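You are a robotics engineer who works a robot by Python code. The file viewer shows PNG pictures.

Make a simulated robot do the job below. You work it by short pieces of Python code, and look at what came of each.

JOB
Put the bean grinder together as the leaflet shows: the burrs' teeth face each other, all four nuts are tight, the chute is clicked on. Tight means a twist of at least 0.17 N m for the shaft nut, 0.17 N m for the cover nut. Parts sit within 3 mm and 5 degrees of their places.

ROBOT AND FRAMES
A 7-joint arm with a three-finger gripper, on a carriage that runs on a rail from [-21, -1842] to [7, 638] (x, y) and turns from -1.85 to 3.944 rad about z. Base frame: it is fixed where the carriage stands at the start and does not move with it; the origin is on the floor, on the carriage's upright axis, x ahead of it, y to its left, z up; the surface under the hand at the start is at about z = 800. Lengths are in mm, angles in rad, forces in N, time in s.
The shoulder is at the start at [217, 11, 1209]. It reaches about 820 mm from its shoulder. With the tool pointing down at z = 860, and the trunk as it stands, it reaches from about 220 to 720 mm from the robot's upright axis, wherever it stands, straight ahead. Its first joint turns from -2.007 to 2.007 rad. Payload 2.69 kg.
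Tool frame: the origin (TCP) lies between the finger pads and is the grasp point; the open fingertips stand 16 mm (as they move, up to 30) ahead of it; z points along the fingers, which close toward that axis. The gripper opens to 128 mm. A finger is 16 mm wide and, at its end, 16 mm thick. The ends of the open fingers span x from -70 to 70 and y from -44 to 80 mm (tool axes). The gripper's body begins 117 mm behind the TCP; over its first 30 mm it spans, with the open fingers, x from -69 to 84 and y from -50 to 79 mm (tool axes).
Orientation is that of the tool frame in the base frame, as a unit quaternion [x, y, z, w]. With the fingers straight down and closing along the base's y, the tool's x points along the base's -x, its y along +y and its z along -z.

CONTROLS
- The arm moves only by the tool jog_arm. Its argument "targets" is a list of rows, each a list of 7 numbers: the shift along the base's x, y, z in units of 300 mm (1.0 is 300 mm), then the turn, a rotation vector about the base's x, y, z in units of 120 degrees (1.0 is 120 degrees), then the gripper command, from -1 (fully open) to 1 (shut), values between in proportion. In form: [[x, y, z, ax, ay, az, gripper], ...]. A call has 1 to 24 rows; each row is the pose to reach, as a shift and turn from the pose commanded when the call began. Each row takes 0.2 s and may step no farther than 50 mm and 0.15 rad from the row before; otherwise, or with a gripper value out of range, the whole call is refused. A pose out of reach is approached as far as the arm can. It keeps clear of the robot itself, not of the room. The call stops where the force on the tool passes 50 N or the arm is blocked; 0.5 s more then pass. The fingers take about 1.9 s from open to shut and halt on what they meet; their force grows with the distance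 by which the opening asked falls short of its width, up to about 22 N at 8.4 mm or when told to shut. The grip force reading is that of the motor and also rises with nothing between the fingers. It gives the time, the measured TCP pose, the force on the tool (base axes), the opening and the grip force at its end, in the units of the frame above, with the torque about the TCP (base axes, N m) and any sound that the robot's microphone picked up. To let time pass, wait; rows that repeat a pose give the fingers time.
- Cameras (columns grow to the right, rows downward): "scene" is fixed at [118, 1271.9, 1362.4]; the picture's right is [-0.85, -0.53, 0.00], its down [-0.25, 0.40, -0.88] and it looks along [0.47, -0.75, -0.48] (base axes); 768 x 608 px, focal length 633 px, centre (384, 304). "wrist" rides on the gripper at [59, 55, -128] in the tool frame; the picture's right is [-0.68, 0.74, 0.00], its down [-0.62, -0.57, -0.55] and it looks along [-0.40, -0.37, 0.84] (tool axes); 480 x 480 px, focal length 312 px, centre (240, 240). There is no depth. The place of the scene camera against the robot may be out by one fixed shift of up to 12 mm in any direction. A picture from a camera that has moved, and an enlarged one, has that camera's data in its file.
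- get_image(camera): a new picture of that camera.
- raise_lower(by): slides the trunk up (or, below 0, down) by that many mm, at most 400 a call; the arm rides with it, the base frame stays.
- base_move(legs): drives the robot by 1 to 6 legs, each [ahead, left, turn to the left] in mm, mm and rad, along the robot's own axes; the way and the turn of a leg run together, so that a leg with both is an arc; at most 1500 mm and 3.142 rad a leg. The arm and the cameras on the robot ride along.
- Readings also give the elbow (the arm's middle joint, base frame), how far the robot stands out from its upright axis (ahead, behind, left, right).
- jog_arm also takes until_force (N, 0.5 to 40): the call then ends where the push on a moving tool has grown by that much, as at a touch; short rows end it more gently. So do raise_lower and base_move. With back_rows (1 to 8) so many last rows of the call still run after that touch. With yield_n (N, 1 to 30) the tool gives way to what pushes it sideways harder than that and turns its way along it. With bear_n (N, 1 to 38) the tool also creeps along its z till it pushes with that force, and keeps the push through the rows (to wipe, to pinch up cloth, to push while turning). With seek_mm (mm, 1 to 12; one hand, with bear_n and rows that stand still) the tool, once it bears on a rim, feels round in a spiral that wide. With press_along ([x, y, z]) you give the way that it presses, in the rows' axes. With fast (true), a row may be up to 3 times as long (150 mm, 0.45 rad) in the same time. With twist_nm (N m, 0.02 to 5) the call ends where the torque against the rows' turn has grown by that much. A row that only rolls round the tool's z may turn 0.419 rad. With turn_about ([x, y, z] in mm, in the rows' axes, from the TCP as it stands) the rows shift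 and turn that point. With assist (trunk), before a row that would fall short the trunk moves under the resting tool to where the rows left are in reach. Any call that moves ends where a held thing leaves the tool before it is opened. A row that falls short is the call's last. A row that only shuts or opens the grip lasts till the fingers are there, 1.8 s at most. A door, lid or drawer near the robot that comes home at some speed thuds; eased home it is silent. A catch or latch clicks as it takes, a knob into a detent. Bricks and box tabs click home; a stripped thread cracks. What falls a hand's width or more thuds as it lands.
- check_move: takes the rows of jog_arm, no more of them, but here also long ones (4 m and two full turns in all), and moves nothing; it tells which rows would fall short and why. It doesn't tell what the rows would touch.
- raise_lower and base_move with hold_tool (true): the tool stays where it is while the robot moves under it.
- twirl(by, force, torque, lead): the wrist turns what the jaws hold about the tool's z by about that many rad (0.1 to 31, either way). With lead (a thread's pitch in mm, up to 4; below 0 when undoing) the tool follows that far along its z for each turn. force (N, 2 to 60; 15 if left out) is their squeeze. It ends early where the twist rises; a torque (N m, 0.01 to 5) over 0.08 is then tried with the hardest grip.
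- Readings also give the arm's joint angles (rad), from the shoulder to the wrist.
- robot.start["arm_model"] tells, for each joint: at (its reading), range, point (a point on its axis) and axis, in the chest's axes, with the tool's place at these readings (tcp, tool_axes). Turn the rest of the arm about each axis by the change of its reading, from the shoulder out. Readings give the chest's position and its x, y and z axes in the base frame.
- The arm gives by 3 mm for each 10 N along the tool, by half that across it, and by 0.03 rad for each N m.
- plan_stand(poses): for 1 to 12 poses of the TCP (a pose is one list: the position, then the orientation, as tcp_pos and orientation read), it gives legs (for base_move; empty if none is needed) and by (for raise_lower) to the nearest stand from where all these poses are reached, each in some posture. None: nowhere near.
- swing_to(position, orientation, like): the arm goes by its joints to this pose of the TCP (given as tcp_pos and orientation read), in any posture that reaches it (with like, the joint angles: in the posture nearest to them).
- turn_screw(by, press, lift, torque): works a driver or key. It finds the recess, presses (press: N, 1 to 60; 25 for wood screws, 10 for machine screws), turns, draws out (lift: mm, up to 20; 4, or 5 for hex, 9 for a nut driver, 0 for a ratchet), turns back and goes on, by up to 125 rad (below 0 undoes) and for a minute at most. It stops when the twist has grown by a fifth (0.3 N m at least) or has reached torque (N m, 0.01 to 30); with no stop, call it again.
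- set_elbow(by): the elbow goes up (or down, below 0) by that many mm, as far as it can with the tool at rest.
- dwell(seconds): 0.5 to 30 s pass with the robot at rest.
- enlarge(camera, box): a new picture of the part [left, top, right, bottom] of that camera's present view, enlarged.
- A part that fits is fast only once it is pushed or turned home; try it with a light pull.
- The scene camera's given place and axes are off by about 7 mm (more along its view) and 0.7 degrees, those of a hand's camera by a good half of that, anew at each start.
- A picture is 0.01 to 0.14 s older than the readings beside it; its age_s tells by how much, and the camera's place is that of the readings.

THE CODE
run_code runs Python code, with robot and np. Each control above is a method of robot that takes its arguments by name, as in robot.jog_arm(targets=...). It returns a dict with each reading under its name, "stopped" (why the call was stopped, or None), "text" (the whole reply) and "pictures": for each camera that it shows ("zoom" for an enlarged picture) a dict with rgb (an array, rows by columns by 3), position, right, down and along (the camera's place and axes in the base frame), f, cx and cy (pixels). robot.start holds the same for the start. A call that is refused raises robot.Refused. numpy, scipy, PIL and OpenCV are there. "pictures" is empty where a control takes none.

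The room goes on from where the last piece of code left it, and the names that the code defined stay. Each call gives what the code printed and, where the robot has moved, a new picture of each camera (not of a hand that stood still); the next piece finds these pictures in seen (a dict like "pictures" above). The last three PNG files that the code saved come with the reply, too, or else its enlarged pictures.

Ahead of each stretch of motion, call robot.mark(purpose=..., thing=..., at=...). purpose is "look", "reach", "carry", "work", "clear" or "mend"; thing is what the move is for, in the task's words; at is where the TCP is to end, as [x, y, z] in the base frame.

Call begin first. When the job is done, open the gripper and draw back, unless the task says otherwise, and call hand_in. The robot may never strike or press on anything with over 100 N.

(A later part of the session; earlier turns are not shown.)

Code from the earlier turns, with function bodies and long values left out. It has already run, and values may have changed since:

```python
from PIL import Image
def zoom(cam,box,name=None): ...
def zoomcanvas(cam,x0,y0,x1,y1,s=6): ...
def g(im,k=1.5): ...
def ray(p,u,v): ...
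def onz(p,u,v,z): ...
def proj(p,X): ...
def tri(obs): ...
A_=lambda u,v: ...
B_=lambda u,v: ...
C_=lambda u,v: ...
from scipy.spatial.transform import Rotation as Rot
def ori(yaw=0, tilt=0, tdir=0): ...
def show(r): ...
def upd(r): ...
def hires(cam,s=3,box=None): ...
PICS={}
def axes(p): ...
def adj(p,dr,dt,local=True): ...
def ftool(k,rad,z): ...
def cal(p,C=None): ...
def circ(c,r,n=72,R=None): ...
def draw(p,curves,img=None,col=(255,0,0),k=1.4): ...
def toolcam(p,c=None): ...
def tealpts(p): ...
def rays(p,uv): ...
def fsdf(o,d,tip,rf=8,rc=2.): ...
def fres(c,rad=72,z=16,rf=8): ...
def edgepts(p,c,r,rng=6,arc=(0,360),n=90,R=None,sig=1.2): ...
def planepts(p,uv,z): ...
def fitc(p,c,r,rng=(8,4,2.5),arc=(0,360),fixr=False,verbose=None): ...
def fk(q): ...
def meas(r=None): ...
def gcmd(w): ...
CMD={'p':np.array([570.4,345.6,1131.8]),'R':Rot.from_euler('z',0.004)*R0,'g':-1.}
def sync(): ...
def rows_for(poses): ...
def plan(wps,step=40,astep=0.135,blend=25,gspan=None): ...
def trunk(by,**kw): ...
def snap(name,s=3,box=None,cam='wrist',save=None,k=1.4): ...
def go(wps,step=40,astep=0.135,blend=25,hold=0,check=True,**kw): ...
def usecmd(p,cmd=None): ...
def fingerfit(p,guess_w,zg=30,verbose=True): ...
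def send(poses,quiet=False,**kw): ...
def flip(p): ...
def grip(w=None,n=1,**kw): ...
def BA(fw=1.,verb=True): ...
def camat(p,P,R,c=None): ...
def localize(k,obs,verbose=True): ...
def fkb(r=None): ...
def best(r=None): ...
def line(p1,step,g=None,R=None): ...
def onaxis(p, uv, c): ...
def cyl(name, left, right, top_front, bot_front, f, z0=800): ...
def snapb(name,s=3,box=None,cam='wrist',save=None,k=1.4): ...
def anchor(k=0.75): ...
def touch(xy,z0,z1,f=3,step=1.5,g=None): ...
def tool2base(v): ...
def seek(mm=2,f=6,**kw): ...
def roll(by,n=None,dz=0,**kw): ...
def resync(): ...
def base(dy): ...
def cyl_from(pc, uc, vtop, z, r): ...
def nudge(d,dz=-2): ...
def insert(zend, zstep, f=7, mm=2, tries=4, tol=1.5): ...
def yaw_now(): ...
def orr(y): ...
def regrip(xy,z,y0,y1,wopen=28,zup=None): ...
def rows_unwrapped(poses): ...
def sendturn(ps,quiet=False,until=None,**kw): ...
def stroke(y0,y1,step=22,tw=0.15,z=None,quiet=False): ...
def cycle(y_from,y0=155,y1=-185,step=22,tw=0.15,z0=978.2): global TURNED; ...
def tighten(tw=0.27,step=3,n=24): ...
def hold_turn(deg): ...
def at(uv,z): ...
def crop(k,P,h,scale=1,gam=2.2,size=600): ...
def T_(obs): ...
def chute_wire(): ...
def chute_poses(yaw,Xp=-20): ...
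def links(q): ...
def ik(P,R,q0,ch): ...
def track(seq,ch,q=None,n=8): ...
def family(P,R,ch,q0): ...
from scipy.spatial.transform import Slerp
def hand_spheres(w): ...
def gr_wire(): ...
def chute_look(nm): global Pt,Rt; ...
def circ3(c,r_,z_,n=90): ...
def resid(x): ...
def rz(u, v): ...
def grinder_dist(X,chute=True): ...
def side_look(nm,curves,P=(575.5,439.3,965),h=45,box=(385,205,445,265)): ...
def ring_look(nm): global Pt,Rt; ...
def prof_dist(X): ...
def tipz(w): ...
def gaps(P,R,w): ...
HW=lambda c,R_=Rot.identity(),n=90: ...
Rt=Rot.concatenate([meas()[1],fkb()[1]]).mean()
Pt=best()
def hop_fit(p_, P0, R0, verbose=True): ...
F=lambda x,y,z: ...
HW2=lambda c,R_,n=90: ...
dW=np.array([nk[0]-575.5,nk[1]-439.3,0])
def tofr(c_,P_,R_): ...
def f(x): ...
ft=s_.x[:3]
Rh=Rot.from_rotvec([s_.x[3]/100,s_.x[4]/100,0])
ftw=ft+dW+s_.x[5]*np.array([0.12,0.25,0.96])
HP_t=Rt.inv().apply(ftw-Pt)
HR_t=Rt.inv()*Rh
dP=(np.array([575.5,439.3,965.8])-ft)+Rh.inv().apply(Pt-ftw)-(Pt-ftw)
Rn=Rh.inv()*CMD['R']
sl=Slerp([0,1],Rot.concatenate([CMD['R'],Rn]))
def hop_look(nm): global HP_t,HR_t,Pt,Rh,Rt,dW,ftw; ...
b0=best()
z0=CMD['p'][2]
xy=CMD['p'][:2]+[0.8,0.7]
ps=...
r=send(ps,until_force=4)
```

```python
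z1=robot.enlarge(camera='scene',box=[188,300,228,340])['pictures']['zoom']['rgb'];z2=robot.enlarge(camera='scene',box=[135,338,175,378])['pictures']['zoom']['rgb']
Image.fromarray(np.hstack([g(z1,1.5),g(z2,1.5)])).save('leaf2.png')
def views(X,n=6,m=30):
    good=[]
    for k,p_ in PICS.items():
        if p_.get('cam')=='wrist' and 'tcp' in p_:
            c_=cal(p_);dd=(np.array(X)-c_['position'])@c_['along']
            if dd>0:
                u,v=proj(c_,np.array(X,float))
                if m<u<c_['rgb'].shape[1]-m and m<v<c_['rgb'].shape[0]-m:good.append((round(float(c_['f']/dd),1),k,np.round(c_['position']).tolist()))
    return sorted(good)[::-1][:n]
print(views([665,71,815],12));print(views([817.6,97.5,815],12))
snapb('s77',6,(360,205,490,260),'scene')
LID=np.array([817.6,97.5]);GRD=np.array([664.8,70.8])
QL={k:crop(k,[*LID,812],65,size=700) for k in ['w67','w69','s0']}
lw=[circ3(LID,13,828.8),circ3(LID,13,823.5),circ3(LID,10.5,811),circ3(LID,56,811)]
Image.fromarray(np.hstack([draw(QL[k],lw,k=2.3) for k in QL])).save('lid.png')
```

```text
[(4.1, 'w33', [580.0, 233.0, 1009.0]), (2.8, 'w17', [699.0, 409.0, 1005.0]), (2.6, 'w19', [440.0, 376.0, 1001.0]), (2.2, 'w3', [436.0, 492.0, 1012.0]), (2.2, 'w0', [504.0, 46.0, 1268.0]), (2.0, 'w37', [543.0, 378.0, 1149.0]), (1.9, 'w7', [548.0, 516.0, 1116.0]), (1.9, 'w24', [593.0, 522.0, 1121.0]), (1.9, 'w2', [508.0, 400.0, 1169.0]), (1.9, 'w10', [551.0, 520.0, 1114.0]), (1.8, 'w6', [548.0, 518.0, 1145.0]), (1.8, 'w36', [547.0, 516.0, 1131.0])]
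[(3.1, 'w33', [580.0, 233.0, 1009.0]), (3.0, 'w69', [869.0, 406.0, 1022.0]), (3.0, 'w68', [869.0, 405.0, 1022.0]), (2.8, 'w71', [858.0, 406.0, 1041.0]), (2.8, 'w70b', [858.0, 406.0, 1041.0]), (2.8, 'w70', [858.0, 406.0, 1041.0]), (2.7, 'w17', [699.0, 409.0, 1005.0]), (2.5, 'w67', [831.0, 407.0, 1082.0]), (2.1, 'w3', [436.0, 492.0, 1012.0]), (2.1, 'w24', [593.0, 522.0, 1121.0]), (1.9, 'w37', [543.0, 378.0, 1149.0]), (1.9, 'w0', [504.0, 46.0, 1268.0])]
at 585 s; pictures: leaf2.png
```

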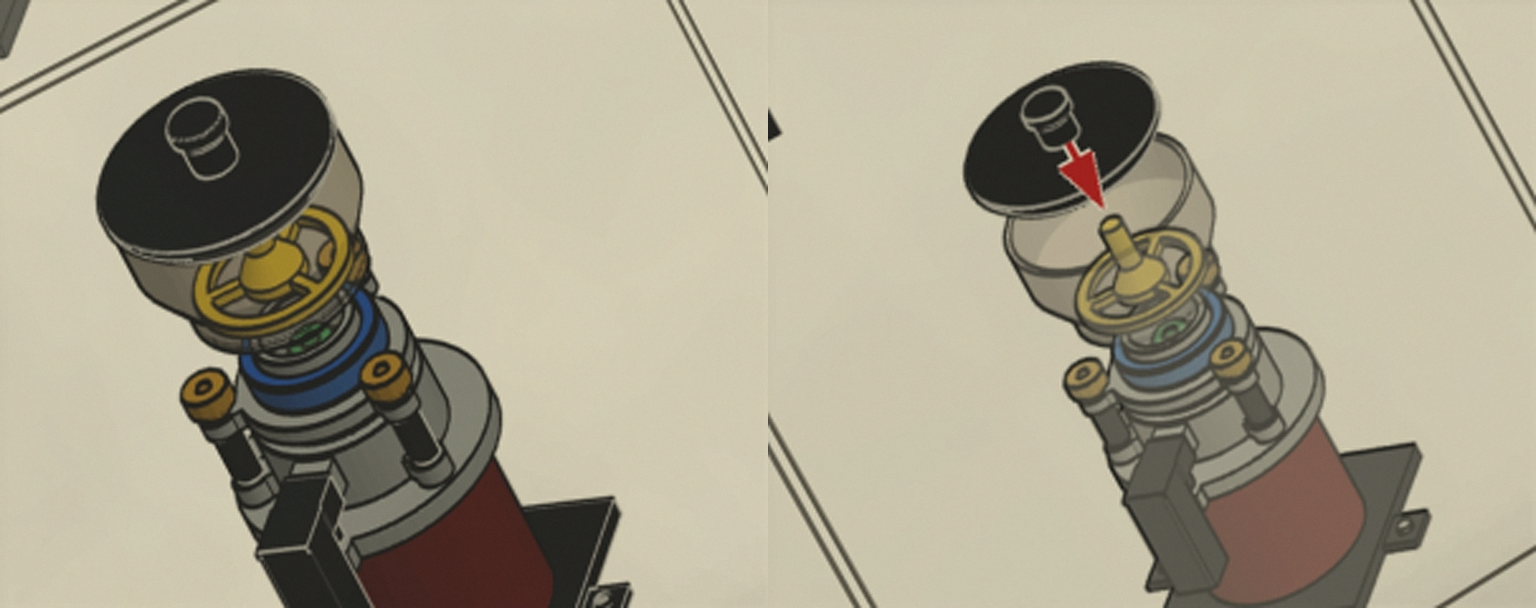

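View /workdir/runs/start0/lid.png

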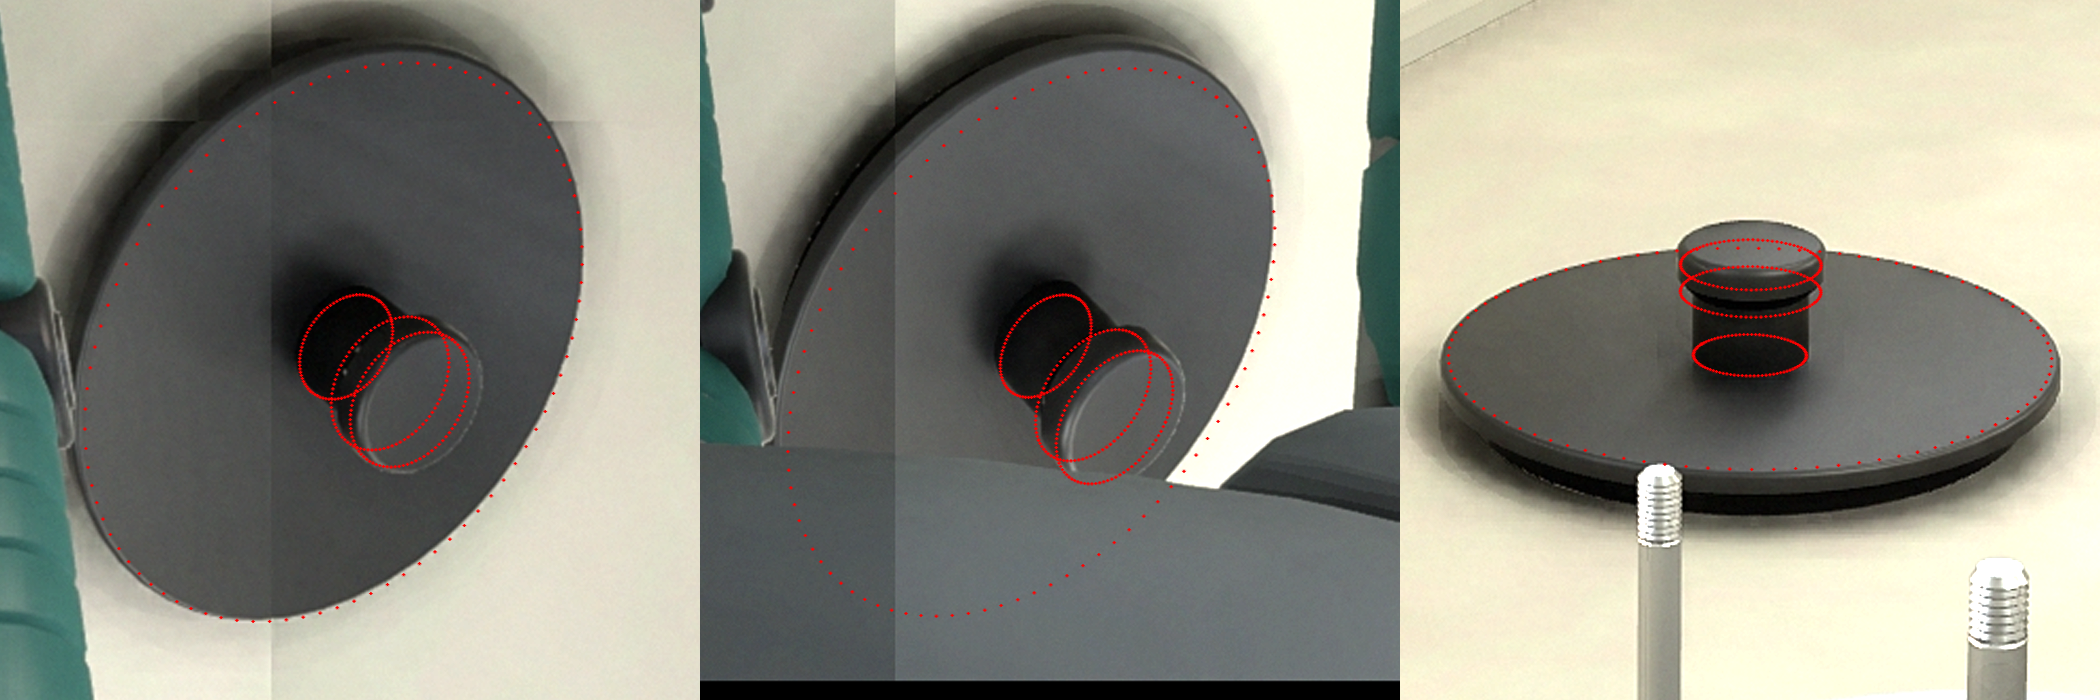

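```python
QG={k:crop(k,[*GRD,812],50,size=700) for k in ['w33','w0','s0']}
gw=[circ3(GRD,7,842,30),circ3(GRD,36,804),circ3(GRD,36,800),circ3(GRD,7,818,30)]
Image.fromarray(np.hstack([draw(QG[k],gw,k=1.5) for k in QG])).save('grd.png')
```

```text
at 585 s; pictures: none, as the robot has not moved
```

View /workdir/runs/start0/grd.png

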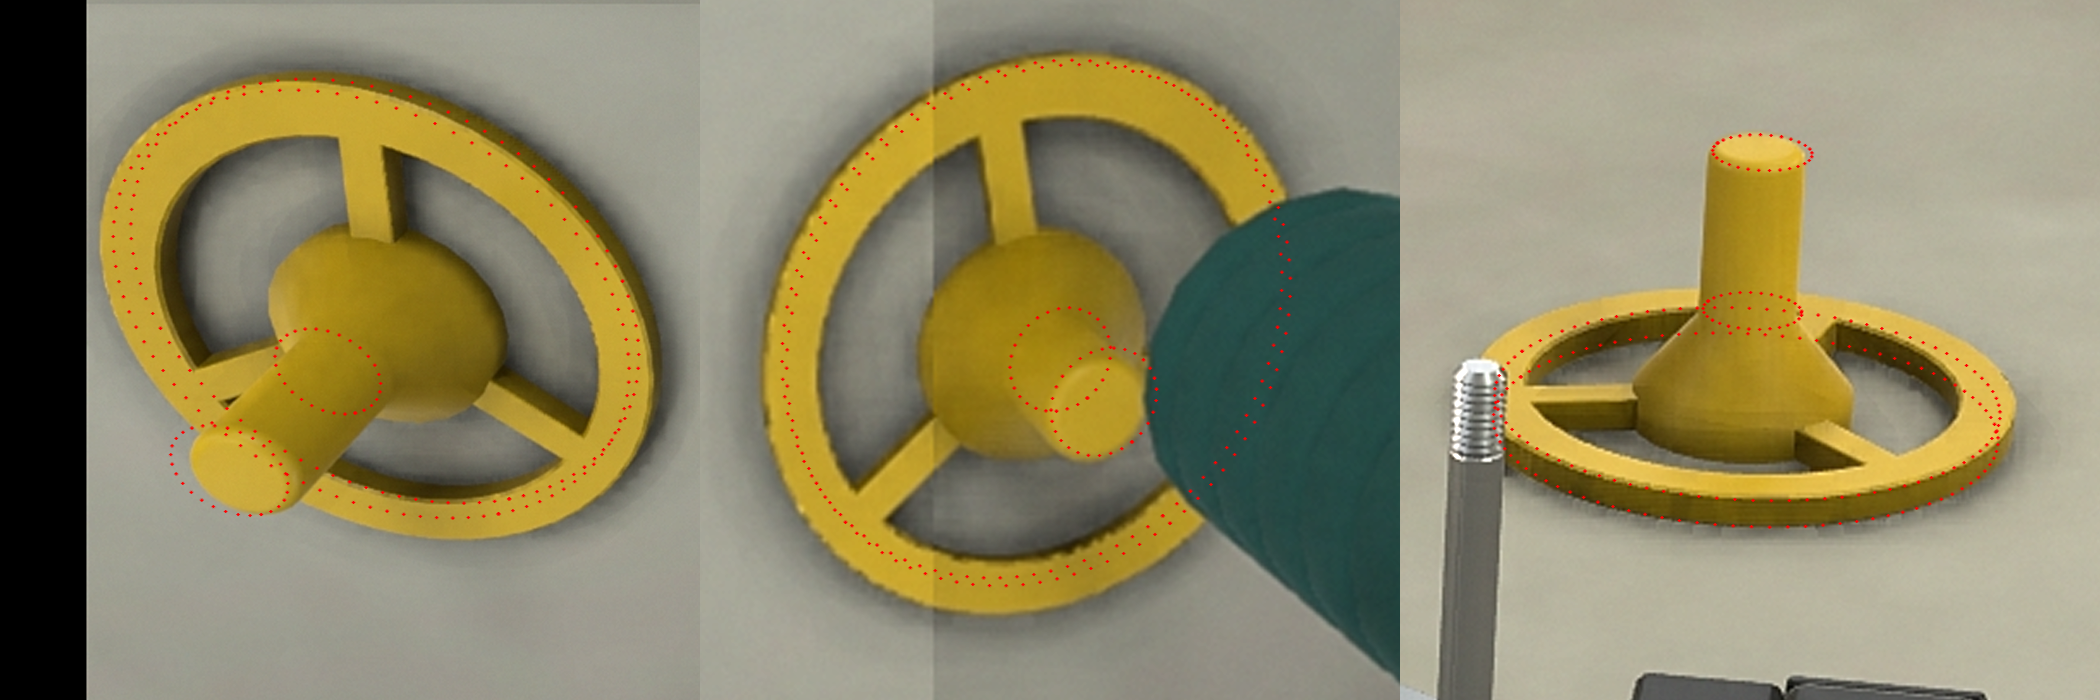

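```python
gc,gr_=fitc(QG['w33'],[665,70.5,804.7],38.3,rng=(14,7,4),verbose='wheel')
P=planepts(QG['w33'],np.array([(361,141),(573,446),(198,382)],float),804.7);ang=np.degrees(np.arctan2(P[:,1]-gc[1],P[:,0]-gc[0]));print(ang,ang%120)
gc2,_=fitc(QG['w0'],[665,70.5,804.7],38.3,rng=(14,7,4),verbose='wheel')
P=planepts(QG['w0'],np.array([(301,129),(172,508)],float),804.7);ang=np.degrees(np.arctan2(P[:,1]-gc2[1],P[:,0]-gc2[0]));print(ang,ang%120)
for y_ in (170,210,250):
    ch=np.array([4.5,y_,1129.]);print(y_)
    for nm,P_,R_ in [('guard',[665,70.5,850],ori(-95)),('guard over',[575.5,439.3,1110],ori(-95)),('lid',[819,97,852],ori(-98,18,-8)),('lid over',[570,440,1115],ori(-98,18,-8))]:
        q,e=ik(np.array(P_,float),R_,np.array([0.,0,1.0,1.0,0,1.2,1.5]),ch);print('  ',nm,np.round(q,2),round(e,1))
```

```text
wheel [666.08  71.46 804.7 ] dia 77.26 n 83 mad 0.04
[155.17  35.21 -86.44] [35.17 35.21 33.56]
wheel [665.43  69.46 804.7 ] dia 77.22 n 74 mad 0.07
[154.9  -83.89] [34.9  36.11]
170
   guard [ 0.13  0.04  0.97  1.35 -0.26  0.96  1.23] 0.0
   guard over [-0.37 -0.16  0.6   0.94 -0.64  1.96  1.55] 0.0
   lid [ 0.07  0.02  1.29  0.67 -0.29  1.01  1.35] 0.0
   lid over [-0.46 -0.19  0.29  1.49 -0.63  1.36  2.05] 0.0
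210
   guard [ 0.18  0.06  1.    1.29 -0.27  1.    1.15] 0.0
   guard over [-0.29 -0.18  0.51  1.09 -0.59  1.86  1.54] 0.0
   lid [ 0.13  0.02  1.34  0.56 -0.29  1.08  1.26] 0.0
   lid over [-0.42 -0.15  0.21  1.6  -0.59  1.3   2.  ] 0.0
250
   guard [ 0.23  0.08  1.03  1.2  -0.29  1.06  1.06] 0.0
   guard over [-0.23 -0.18  0.44  1.21 -0.56  1.8   1.5 ] 0.0
   lid [ 0.21  0.    1.47  0.28 -0.33  1.27  1.14] 1.1
   lid over [-0.38 -0.11  0.14  1.69 -0.55  1.24  1.93] 0.0
at 585 s; pictures: none, as the robot has not moved
```

```python
robot.mark(purpose='clear',thing='hopper',at=[521,440,1100])
r=send([(CMD['p'],CMD['R'],-1.)],quiet=True);print(r['grip_width'],r['wrist_force'])
P0=CMD['p']+[0,1,0]
r=go([(P0+CMD['R'].apply([0,0,-55]),None,None),(P0+CMD['R'].apply([0,0,-102]),None,None)],step=24,blend=5)
snapb('s78',6,(365,160,485,290),'scene');B=crop('s78',[575.5,439.3,985],80,size=1100)
Image.fromarray(draw(B,HW([575.5,439.3,941.6]),k=1.5)).save('s78.png')
p_=snapb('w78',3,None,'wrist');c_=cal(p_)
h1,_=fitc(c_,[575.5,439.3,1040.6],56,rng=(12,6,3),verbose='rim out');fitc(c_,[575.5,439.3,961],25.8,rng=(8,4,3),verbose='neck')
```

```text
128.0 [0.2, 0.4, 0.1]
t 586.9 tcp [520.0, 445.1, 1100.9] q [0.696, 0.65, 0.217, 0.216] F [1.3, -0.2, 0.2] T [0.01, 0.03, 0.03] w 128.0 gf 0.0 stop None
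    joint angles: [1.473, -2.152, 0.34, 1.635, -0.829, 0.894, 2.45] | joints allow a turn about the tool's z of: [0.698, -5.585] | best [ 521.    441.75 1101.61] cmd [ 520.48  439.65 1101.18]
rim out [ 576.68  438.18 1040.6 ] dia 113.31 n 74 mad 0.07
neck [576.12 438.96 961.  ] dia 51.63 n 90 mad 0.15
at 587 s; pictures: scene, wrist, s78.png
```

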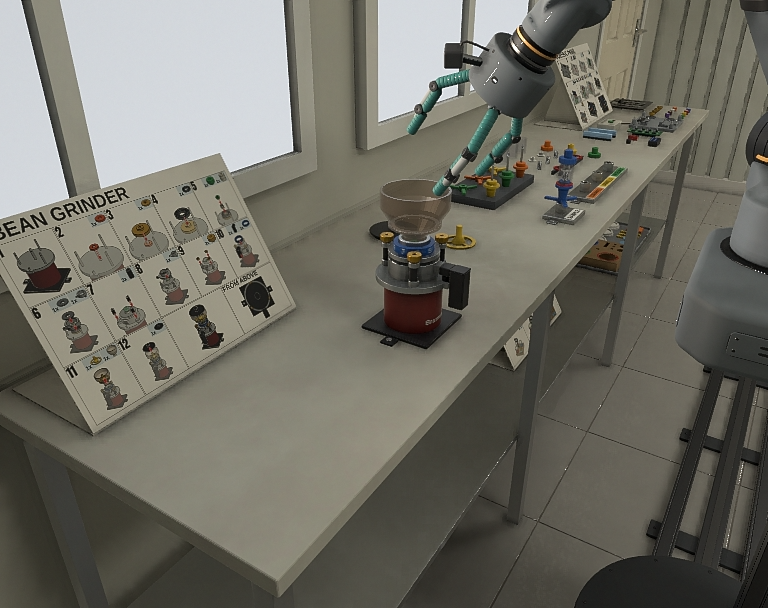

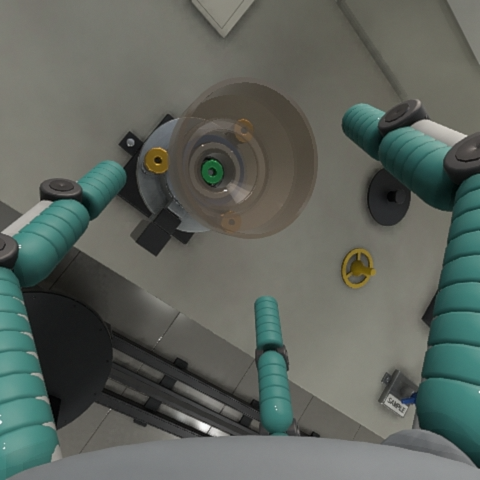

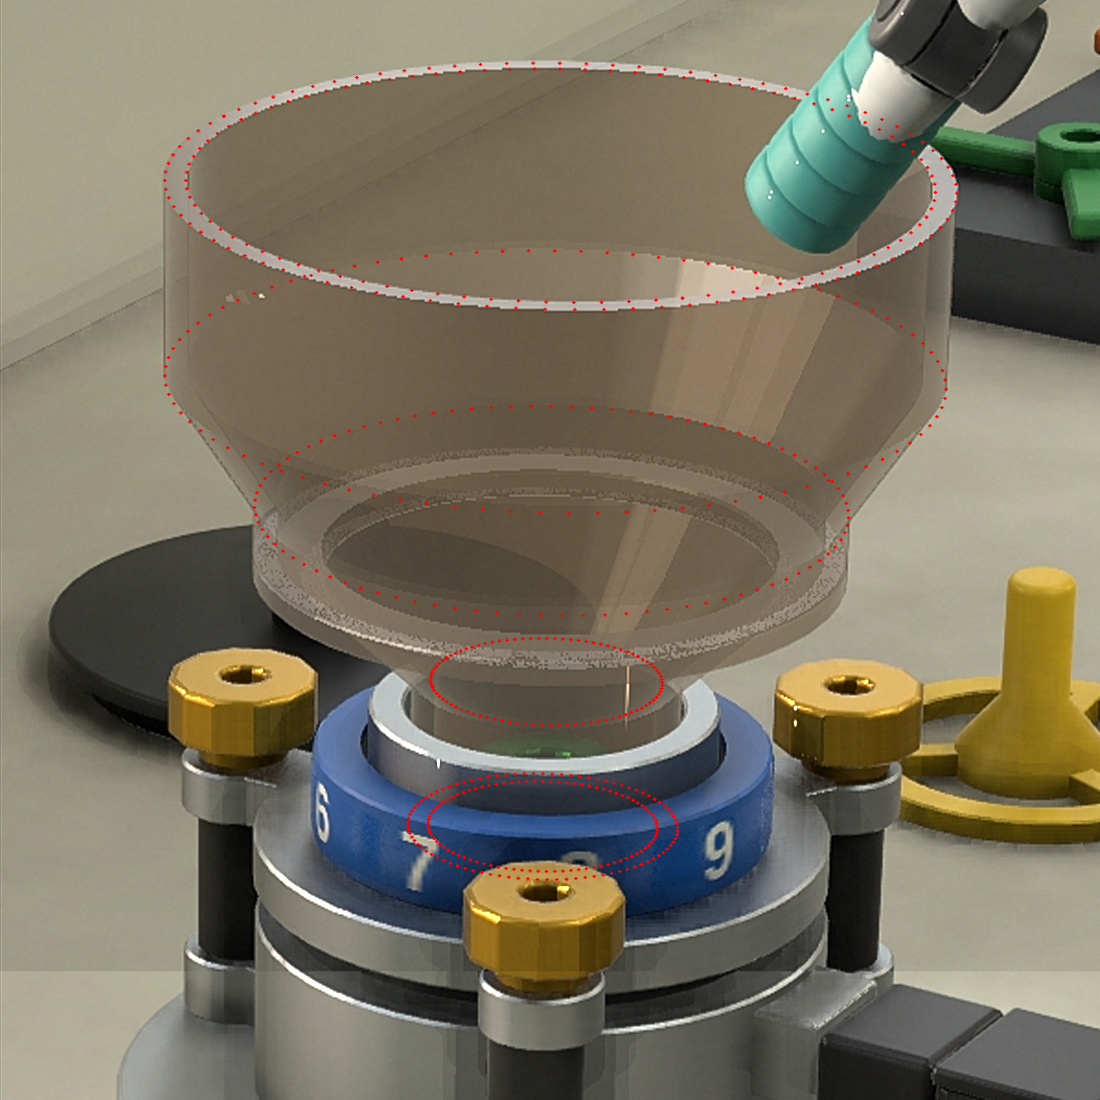

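```python
GRD=np.array([665.6,70.5])
robot.mark(purpose='reach',thing='yellow guard',at=[665.6,70.5,849])
r=base(-186)
RGp=ori(-62)
sl=Slerp([0,1],Rot.concatenate([CMD['R'],RGp]))
r=go([([630,120,990],sl(0.8),gcmd(50)),([*GRD,930],RGp,gcmd(34)),([*GRD,884],RGp,gcmd(32))],step=38,blend=20)
p_=snapb('w79',4,(120,60,360,300),'wrist');c_=cal(p_)
gc,_=fitc(c_,[*GRD,804.7],38.6,rng=(16,8,4),verbose='wheel');gt,_=fitc(c_,[*gc[:2],842],6.5,rng=(8,4,3),verbose='stem top')
Image.fromarray(draw(c_,[circ3(gc,38.6,804.7),circ3(gc,6.85,841.5,24)],k=1.4)).save('w79.png')
```

```text
t 588.9 tcp [518.1, 262.8, 1100.8] q [0.694, 0.652, 0.217, 0.217] F [-1.2, -0.2, -0.7] T [-0.06, -0.03, 0.01] w 128.0 gf 0.0 stop None
[3.3, 192.8, 1128.1] [ 519.35  260.62 1100.71] [ 518.98  257.55 1099.18]
t 591.9 tcp [663.1, 76.4, 886.5] q [0.519, 0.855, -0.002, 0.001] F [0.7, 0.0, -0.2] T [-0.01, -0.02, 0.01] w 32.1 gf 0.1 stop None
    joint angles: [0.85, -0.829, 1.079, 0.937, -0.377, 1.33, 0.719] | joints allow a turn about the tool's z of: [2.269, -3.665] | best [663.97  74.25 886.28] cmd [665.6  70.5 884. ]
wheel [666.79  69.98 804.7 ] dia 77.56 n 70 mad 0.05
stem top [667.07  70.83 842.  ] dia 13.77 n 75 mad 0.08
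at 592 s; pictures: scene, wrist, w79.png
```

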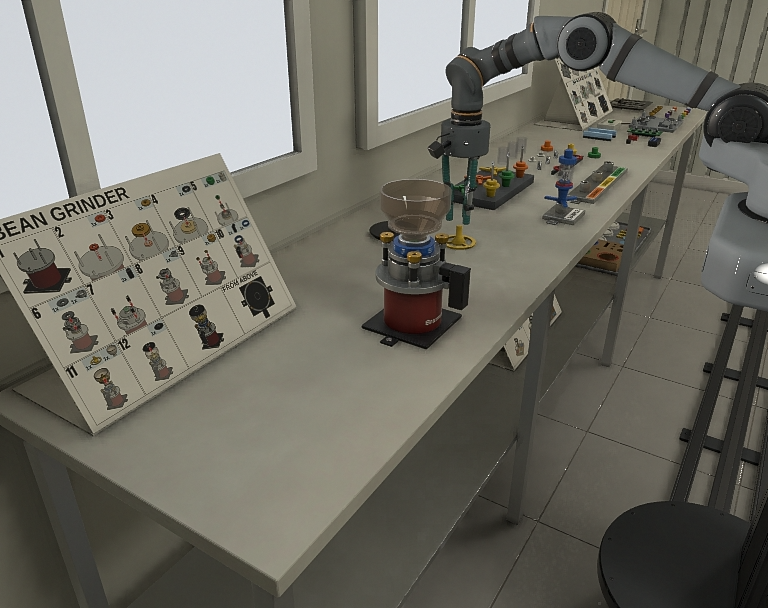

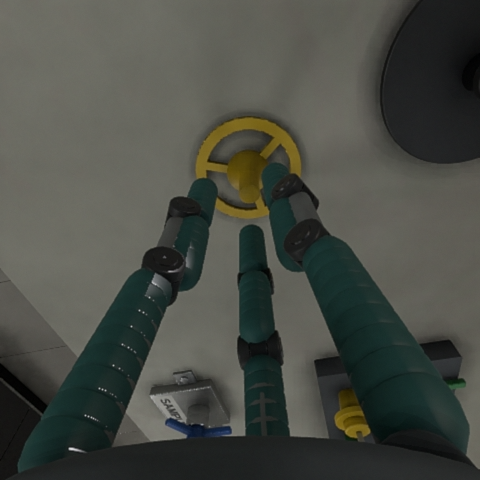

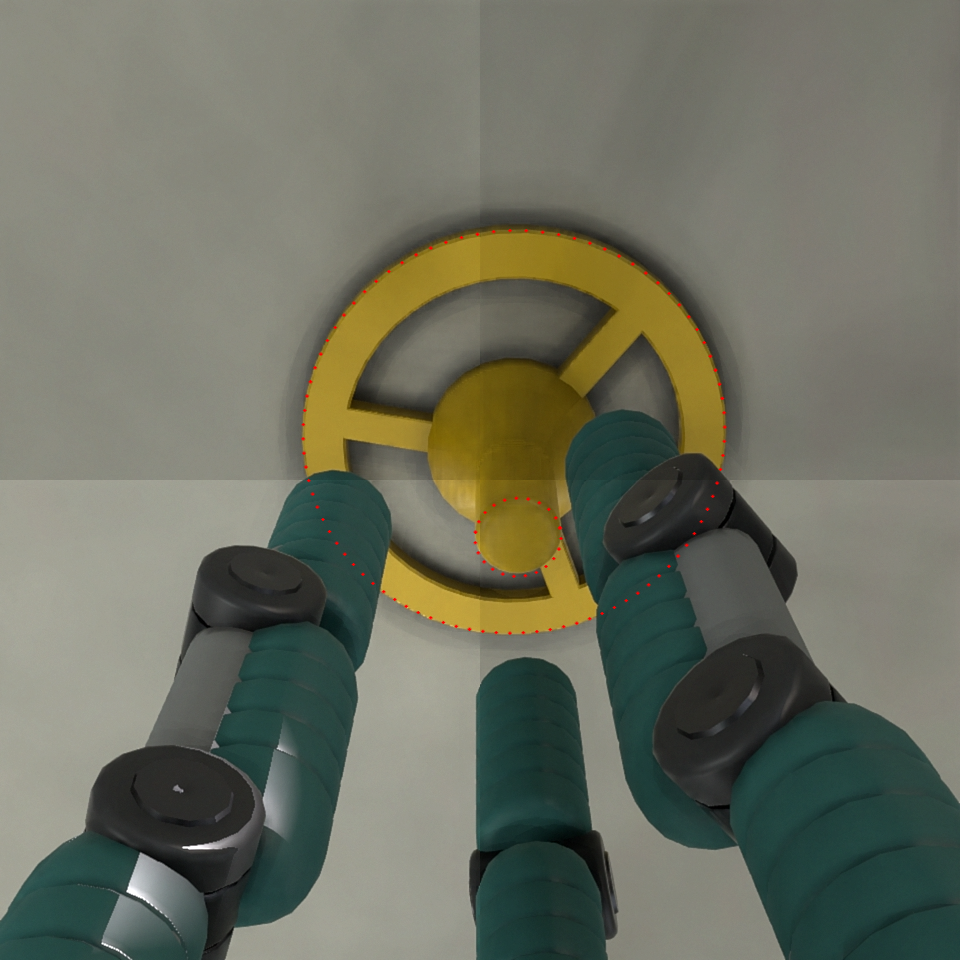

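```python
r=go([([667.9,67.6,868],None,None),([667.9,67.6,848.2],None,gcmd(26))],step=10,blend=4,quiet=True);print(best(),r['wrist_force'])
p_=snapb('w80',4,(120,60,360,300),'wrist');c_=cal(p_)
gc,_=fitc(c_,[666.8,70,804.7],38.6,rng=(16,8,4),verbose='wheel');print('off',gc[:2]-best()[:2])
if np.linalg.norm(gc[:2]-best()[:2])<2.5:
    r=grip(None,quiet=True);print(best(),r['wrist_force'],r['grip_width'])
    Rt=Rot.concatenate([meas()[1],fkb()[1]]).mean();Pt=best();print((Rt*RGp.inv()).as_rotvec(degrees=True))
    p_=snapb('w81',4,(120,60,360,300),'wrist');c_=cal(p_)
    gc,_=fitc(c_,gc,38.6,rng=(12,6,3),verbose='wheel');G_t=Rt.inv().apply(gc-Pt);print(G_t)
    Image.fromarray(draw(c_,[circ3(gc,38.6,804.7)],k=1.4)).save('w81.png')
```

```text
[667.07  68.85 849.04] [0.5, -0.4, 0.6]
wheel [666.66  69.61 804.7 ] dia 77.27 n 65 mad 0.05
off [-0.41  0.76]
[667.17  69.29 849.29] [0.1, -0.4, 0.0] 13.8
[-0.18  0.25 -0.55]
wheel [667.   69.8 804.7] dia 77.42 n 66 mad 0.04
[ 0.56  0.32 44.59]
at 594 s; pictures: scene, wrist, w81.png
```

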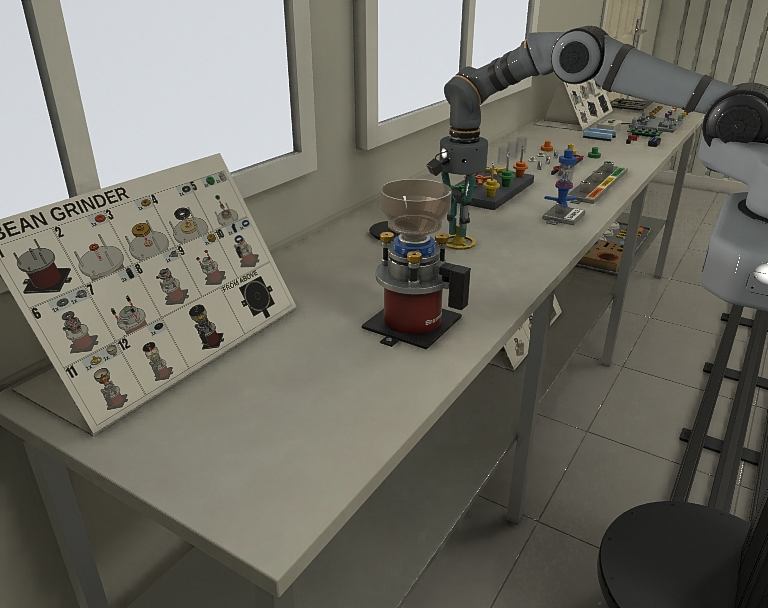

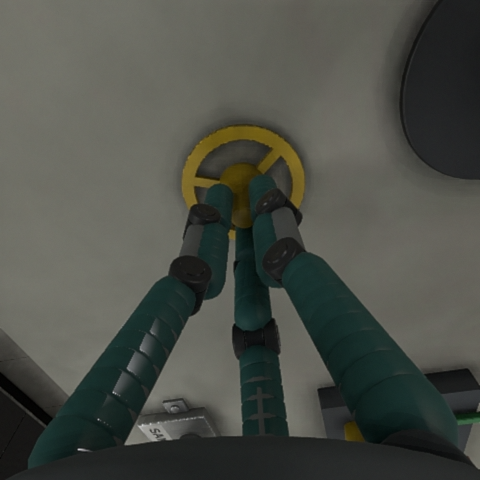

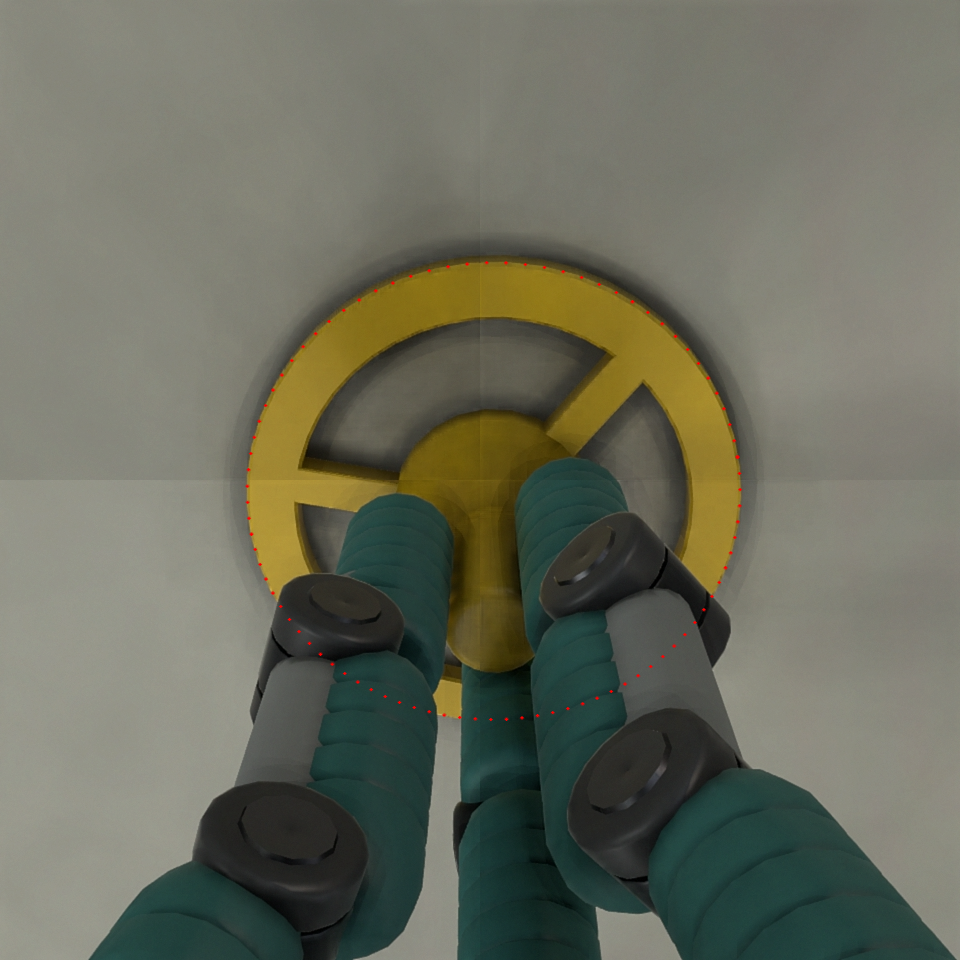

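```python
robot.mark(purpose='carry',thing='yellow guard',at=[575.5,439.3,1034])
RGq=ori(-98);sl=Slerp([0,1],Rot.concatenate([RGp,RGq]))
r=go([([666,72,890],RGp,None),([625,190,1060],sl(0.45),None),([598,300,1118],sl(0.8),None),([576,432,1116],RGq,None),([575.5,438.5,1098],RGq,None),([575.5,439,1070],RGq,None)],step=36,blend=16)
def guard_look(nm):
    global Rt,Pt
    Rt=Rot.concatenate([meas()[1],fkb()[1]]).mean();Pt=best();print('tool',Pt,(Rt*RGq.inv()).as_rotvec(degrees=True))
    p_=snapb('w'+nm,4,(120,60,360,300),'wrist');c_=cal(p_)
    g1,_=fitc(c_,Pt+Rt.apply(G_t),38.65,rng=(8,5,3),verbose='wheel')
    h1,_=fitc(c_,[575.5,439.3,1040.6],52.55,rng=(20,8,3),verbose='rim in')
    print('need',h1[:2]-g1[:2])
    snapb('s'+nm,6,(365,160,485,260),'scene');B=crop('s'+nm,[575.5,439.3,1005],65,size=960)
    Image.fromarray(np.hstack([draw(c_,[circ3(g1,38.65,g1[2]),circ3(h1,52.55,1040.6)],k=1.4),draw(B,[circ3((575.5,439.3),38.65,z_) for z_ in (g1[2],985.5)],k=1.5)])).save('gl.png')
guard_look('82');Image.open('gl.png').save('gl82.png')
```

```text
t 597.9 tcp [573.0, 443.3, 1072.7] q [0.757, 0.653, -0.002, -0.003] F [0.0, 0.5, -0.7] T [-0.02, -0.02, -0.02] w 13.8 gf 22.0 stop None
    joint angles: [0.258, -0.911, 0.791, 0.73, -0.648, 1.988, 1.735] | joints allow a turn about the tool's z of: [1.745, -4.712] | best [ 573.83  441.68 1073.04] cmd [ 575.5  439.  1070. ]
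tool [ 573.83  441.68 1073.04] [ 0.14  0.41 -0.43]
wheel [ 574.42  442.75 1028.45] dia 77.42 n 69 mad 0.15
rim in [ 575.79  439.39 1040.6 ] dia 105.76 n 64 mad 0.03
need [ 1.37 -3.36]
at 598 s; pictures: scene, wrist, gl.png, gl82.png
```

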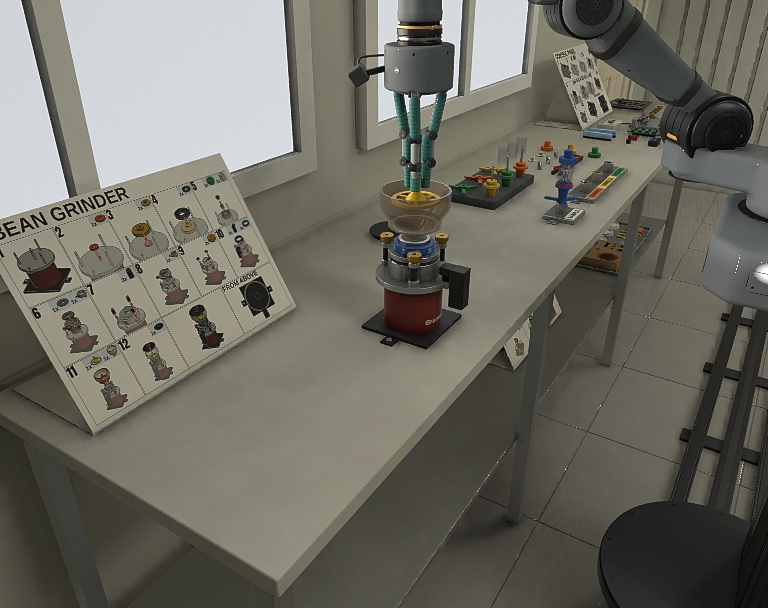

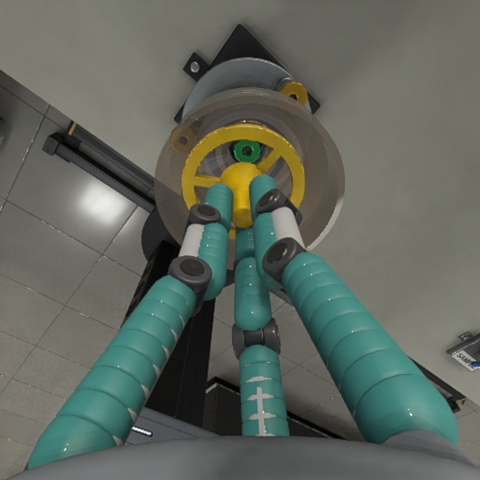

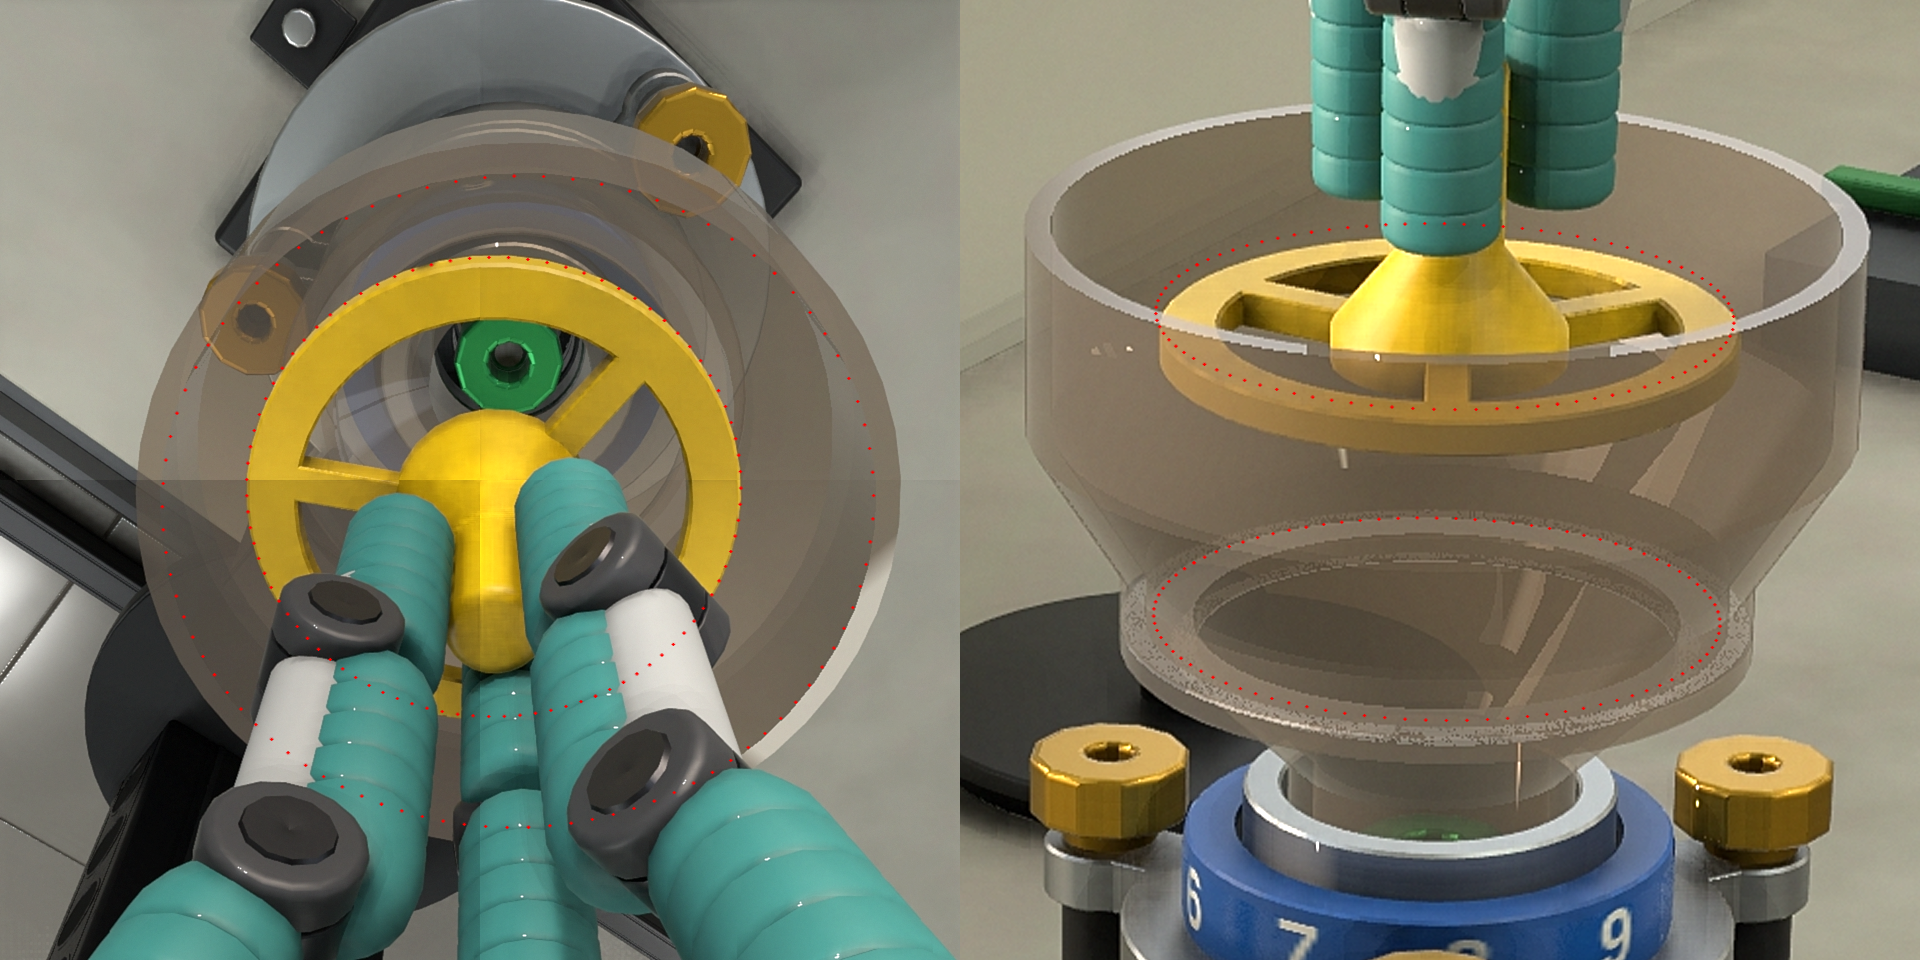

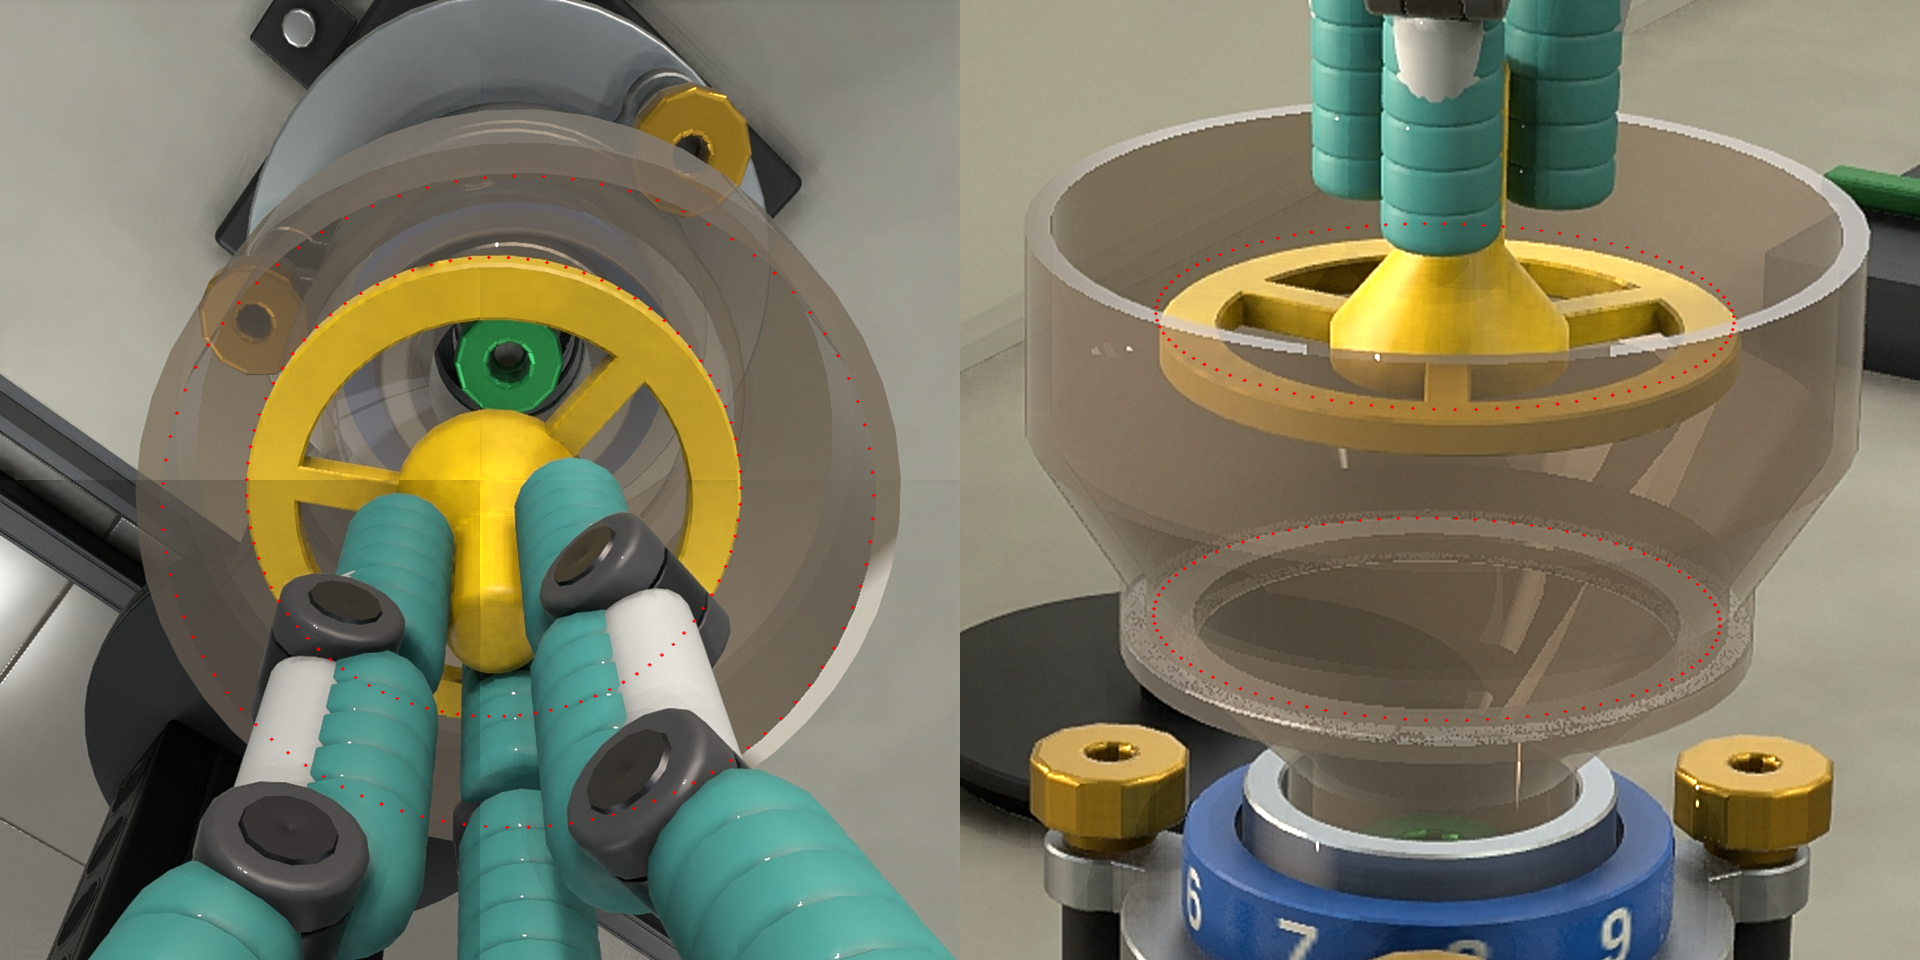

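```python
r=go([([576.6,436.8,1060],None,None),([576.6,436.8,1044],None,None)],step=9,blend=3,quiet=True)
G_t=np.array([0.3,0.2,44.6])
guard_look('83');Image.open('gl.png').save('gl83.png')
c_=cal(PICS['w83']);fitc(c_,[575.5,439.3,952.5],4.3,rng=(10,5,3),verbose='green');print(Pt+Rt.apply(G_t))
```

```text
tool [ 577.28  440.31 1045.7 ] [ 0.08  0.45 -0.37]
wheel [ 577.85  441.34 1001.1 ] dia 77.38 n 67 mad 0.13
rim in [ 576.29  439.36 1040.6 ] dia 105.87 n 64 mad 0.03
need [-1.56 -1.98]
green [576.14 437.29 952.5 ] dia 9.25 n 46 mad 0.11
[ 577.17  440.64 1001.1 ]
at 599 s; pictures: scene, wrist, gl.png, gl83.png
```

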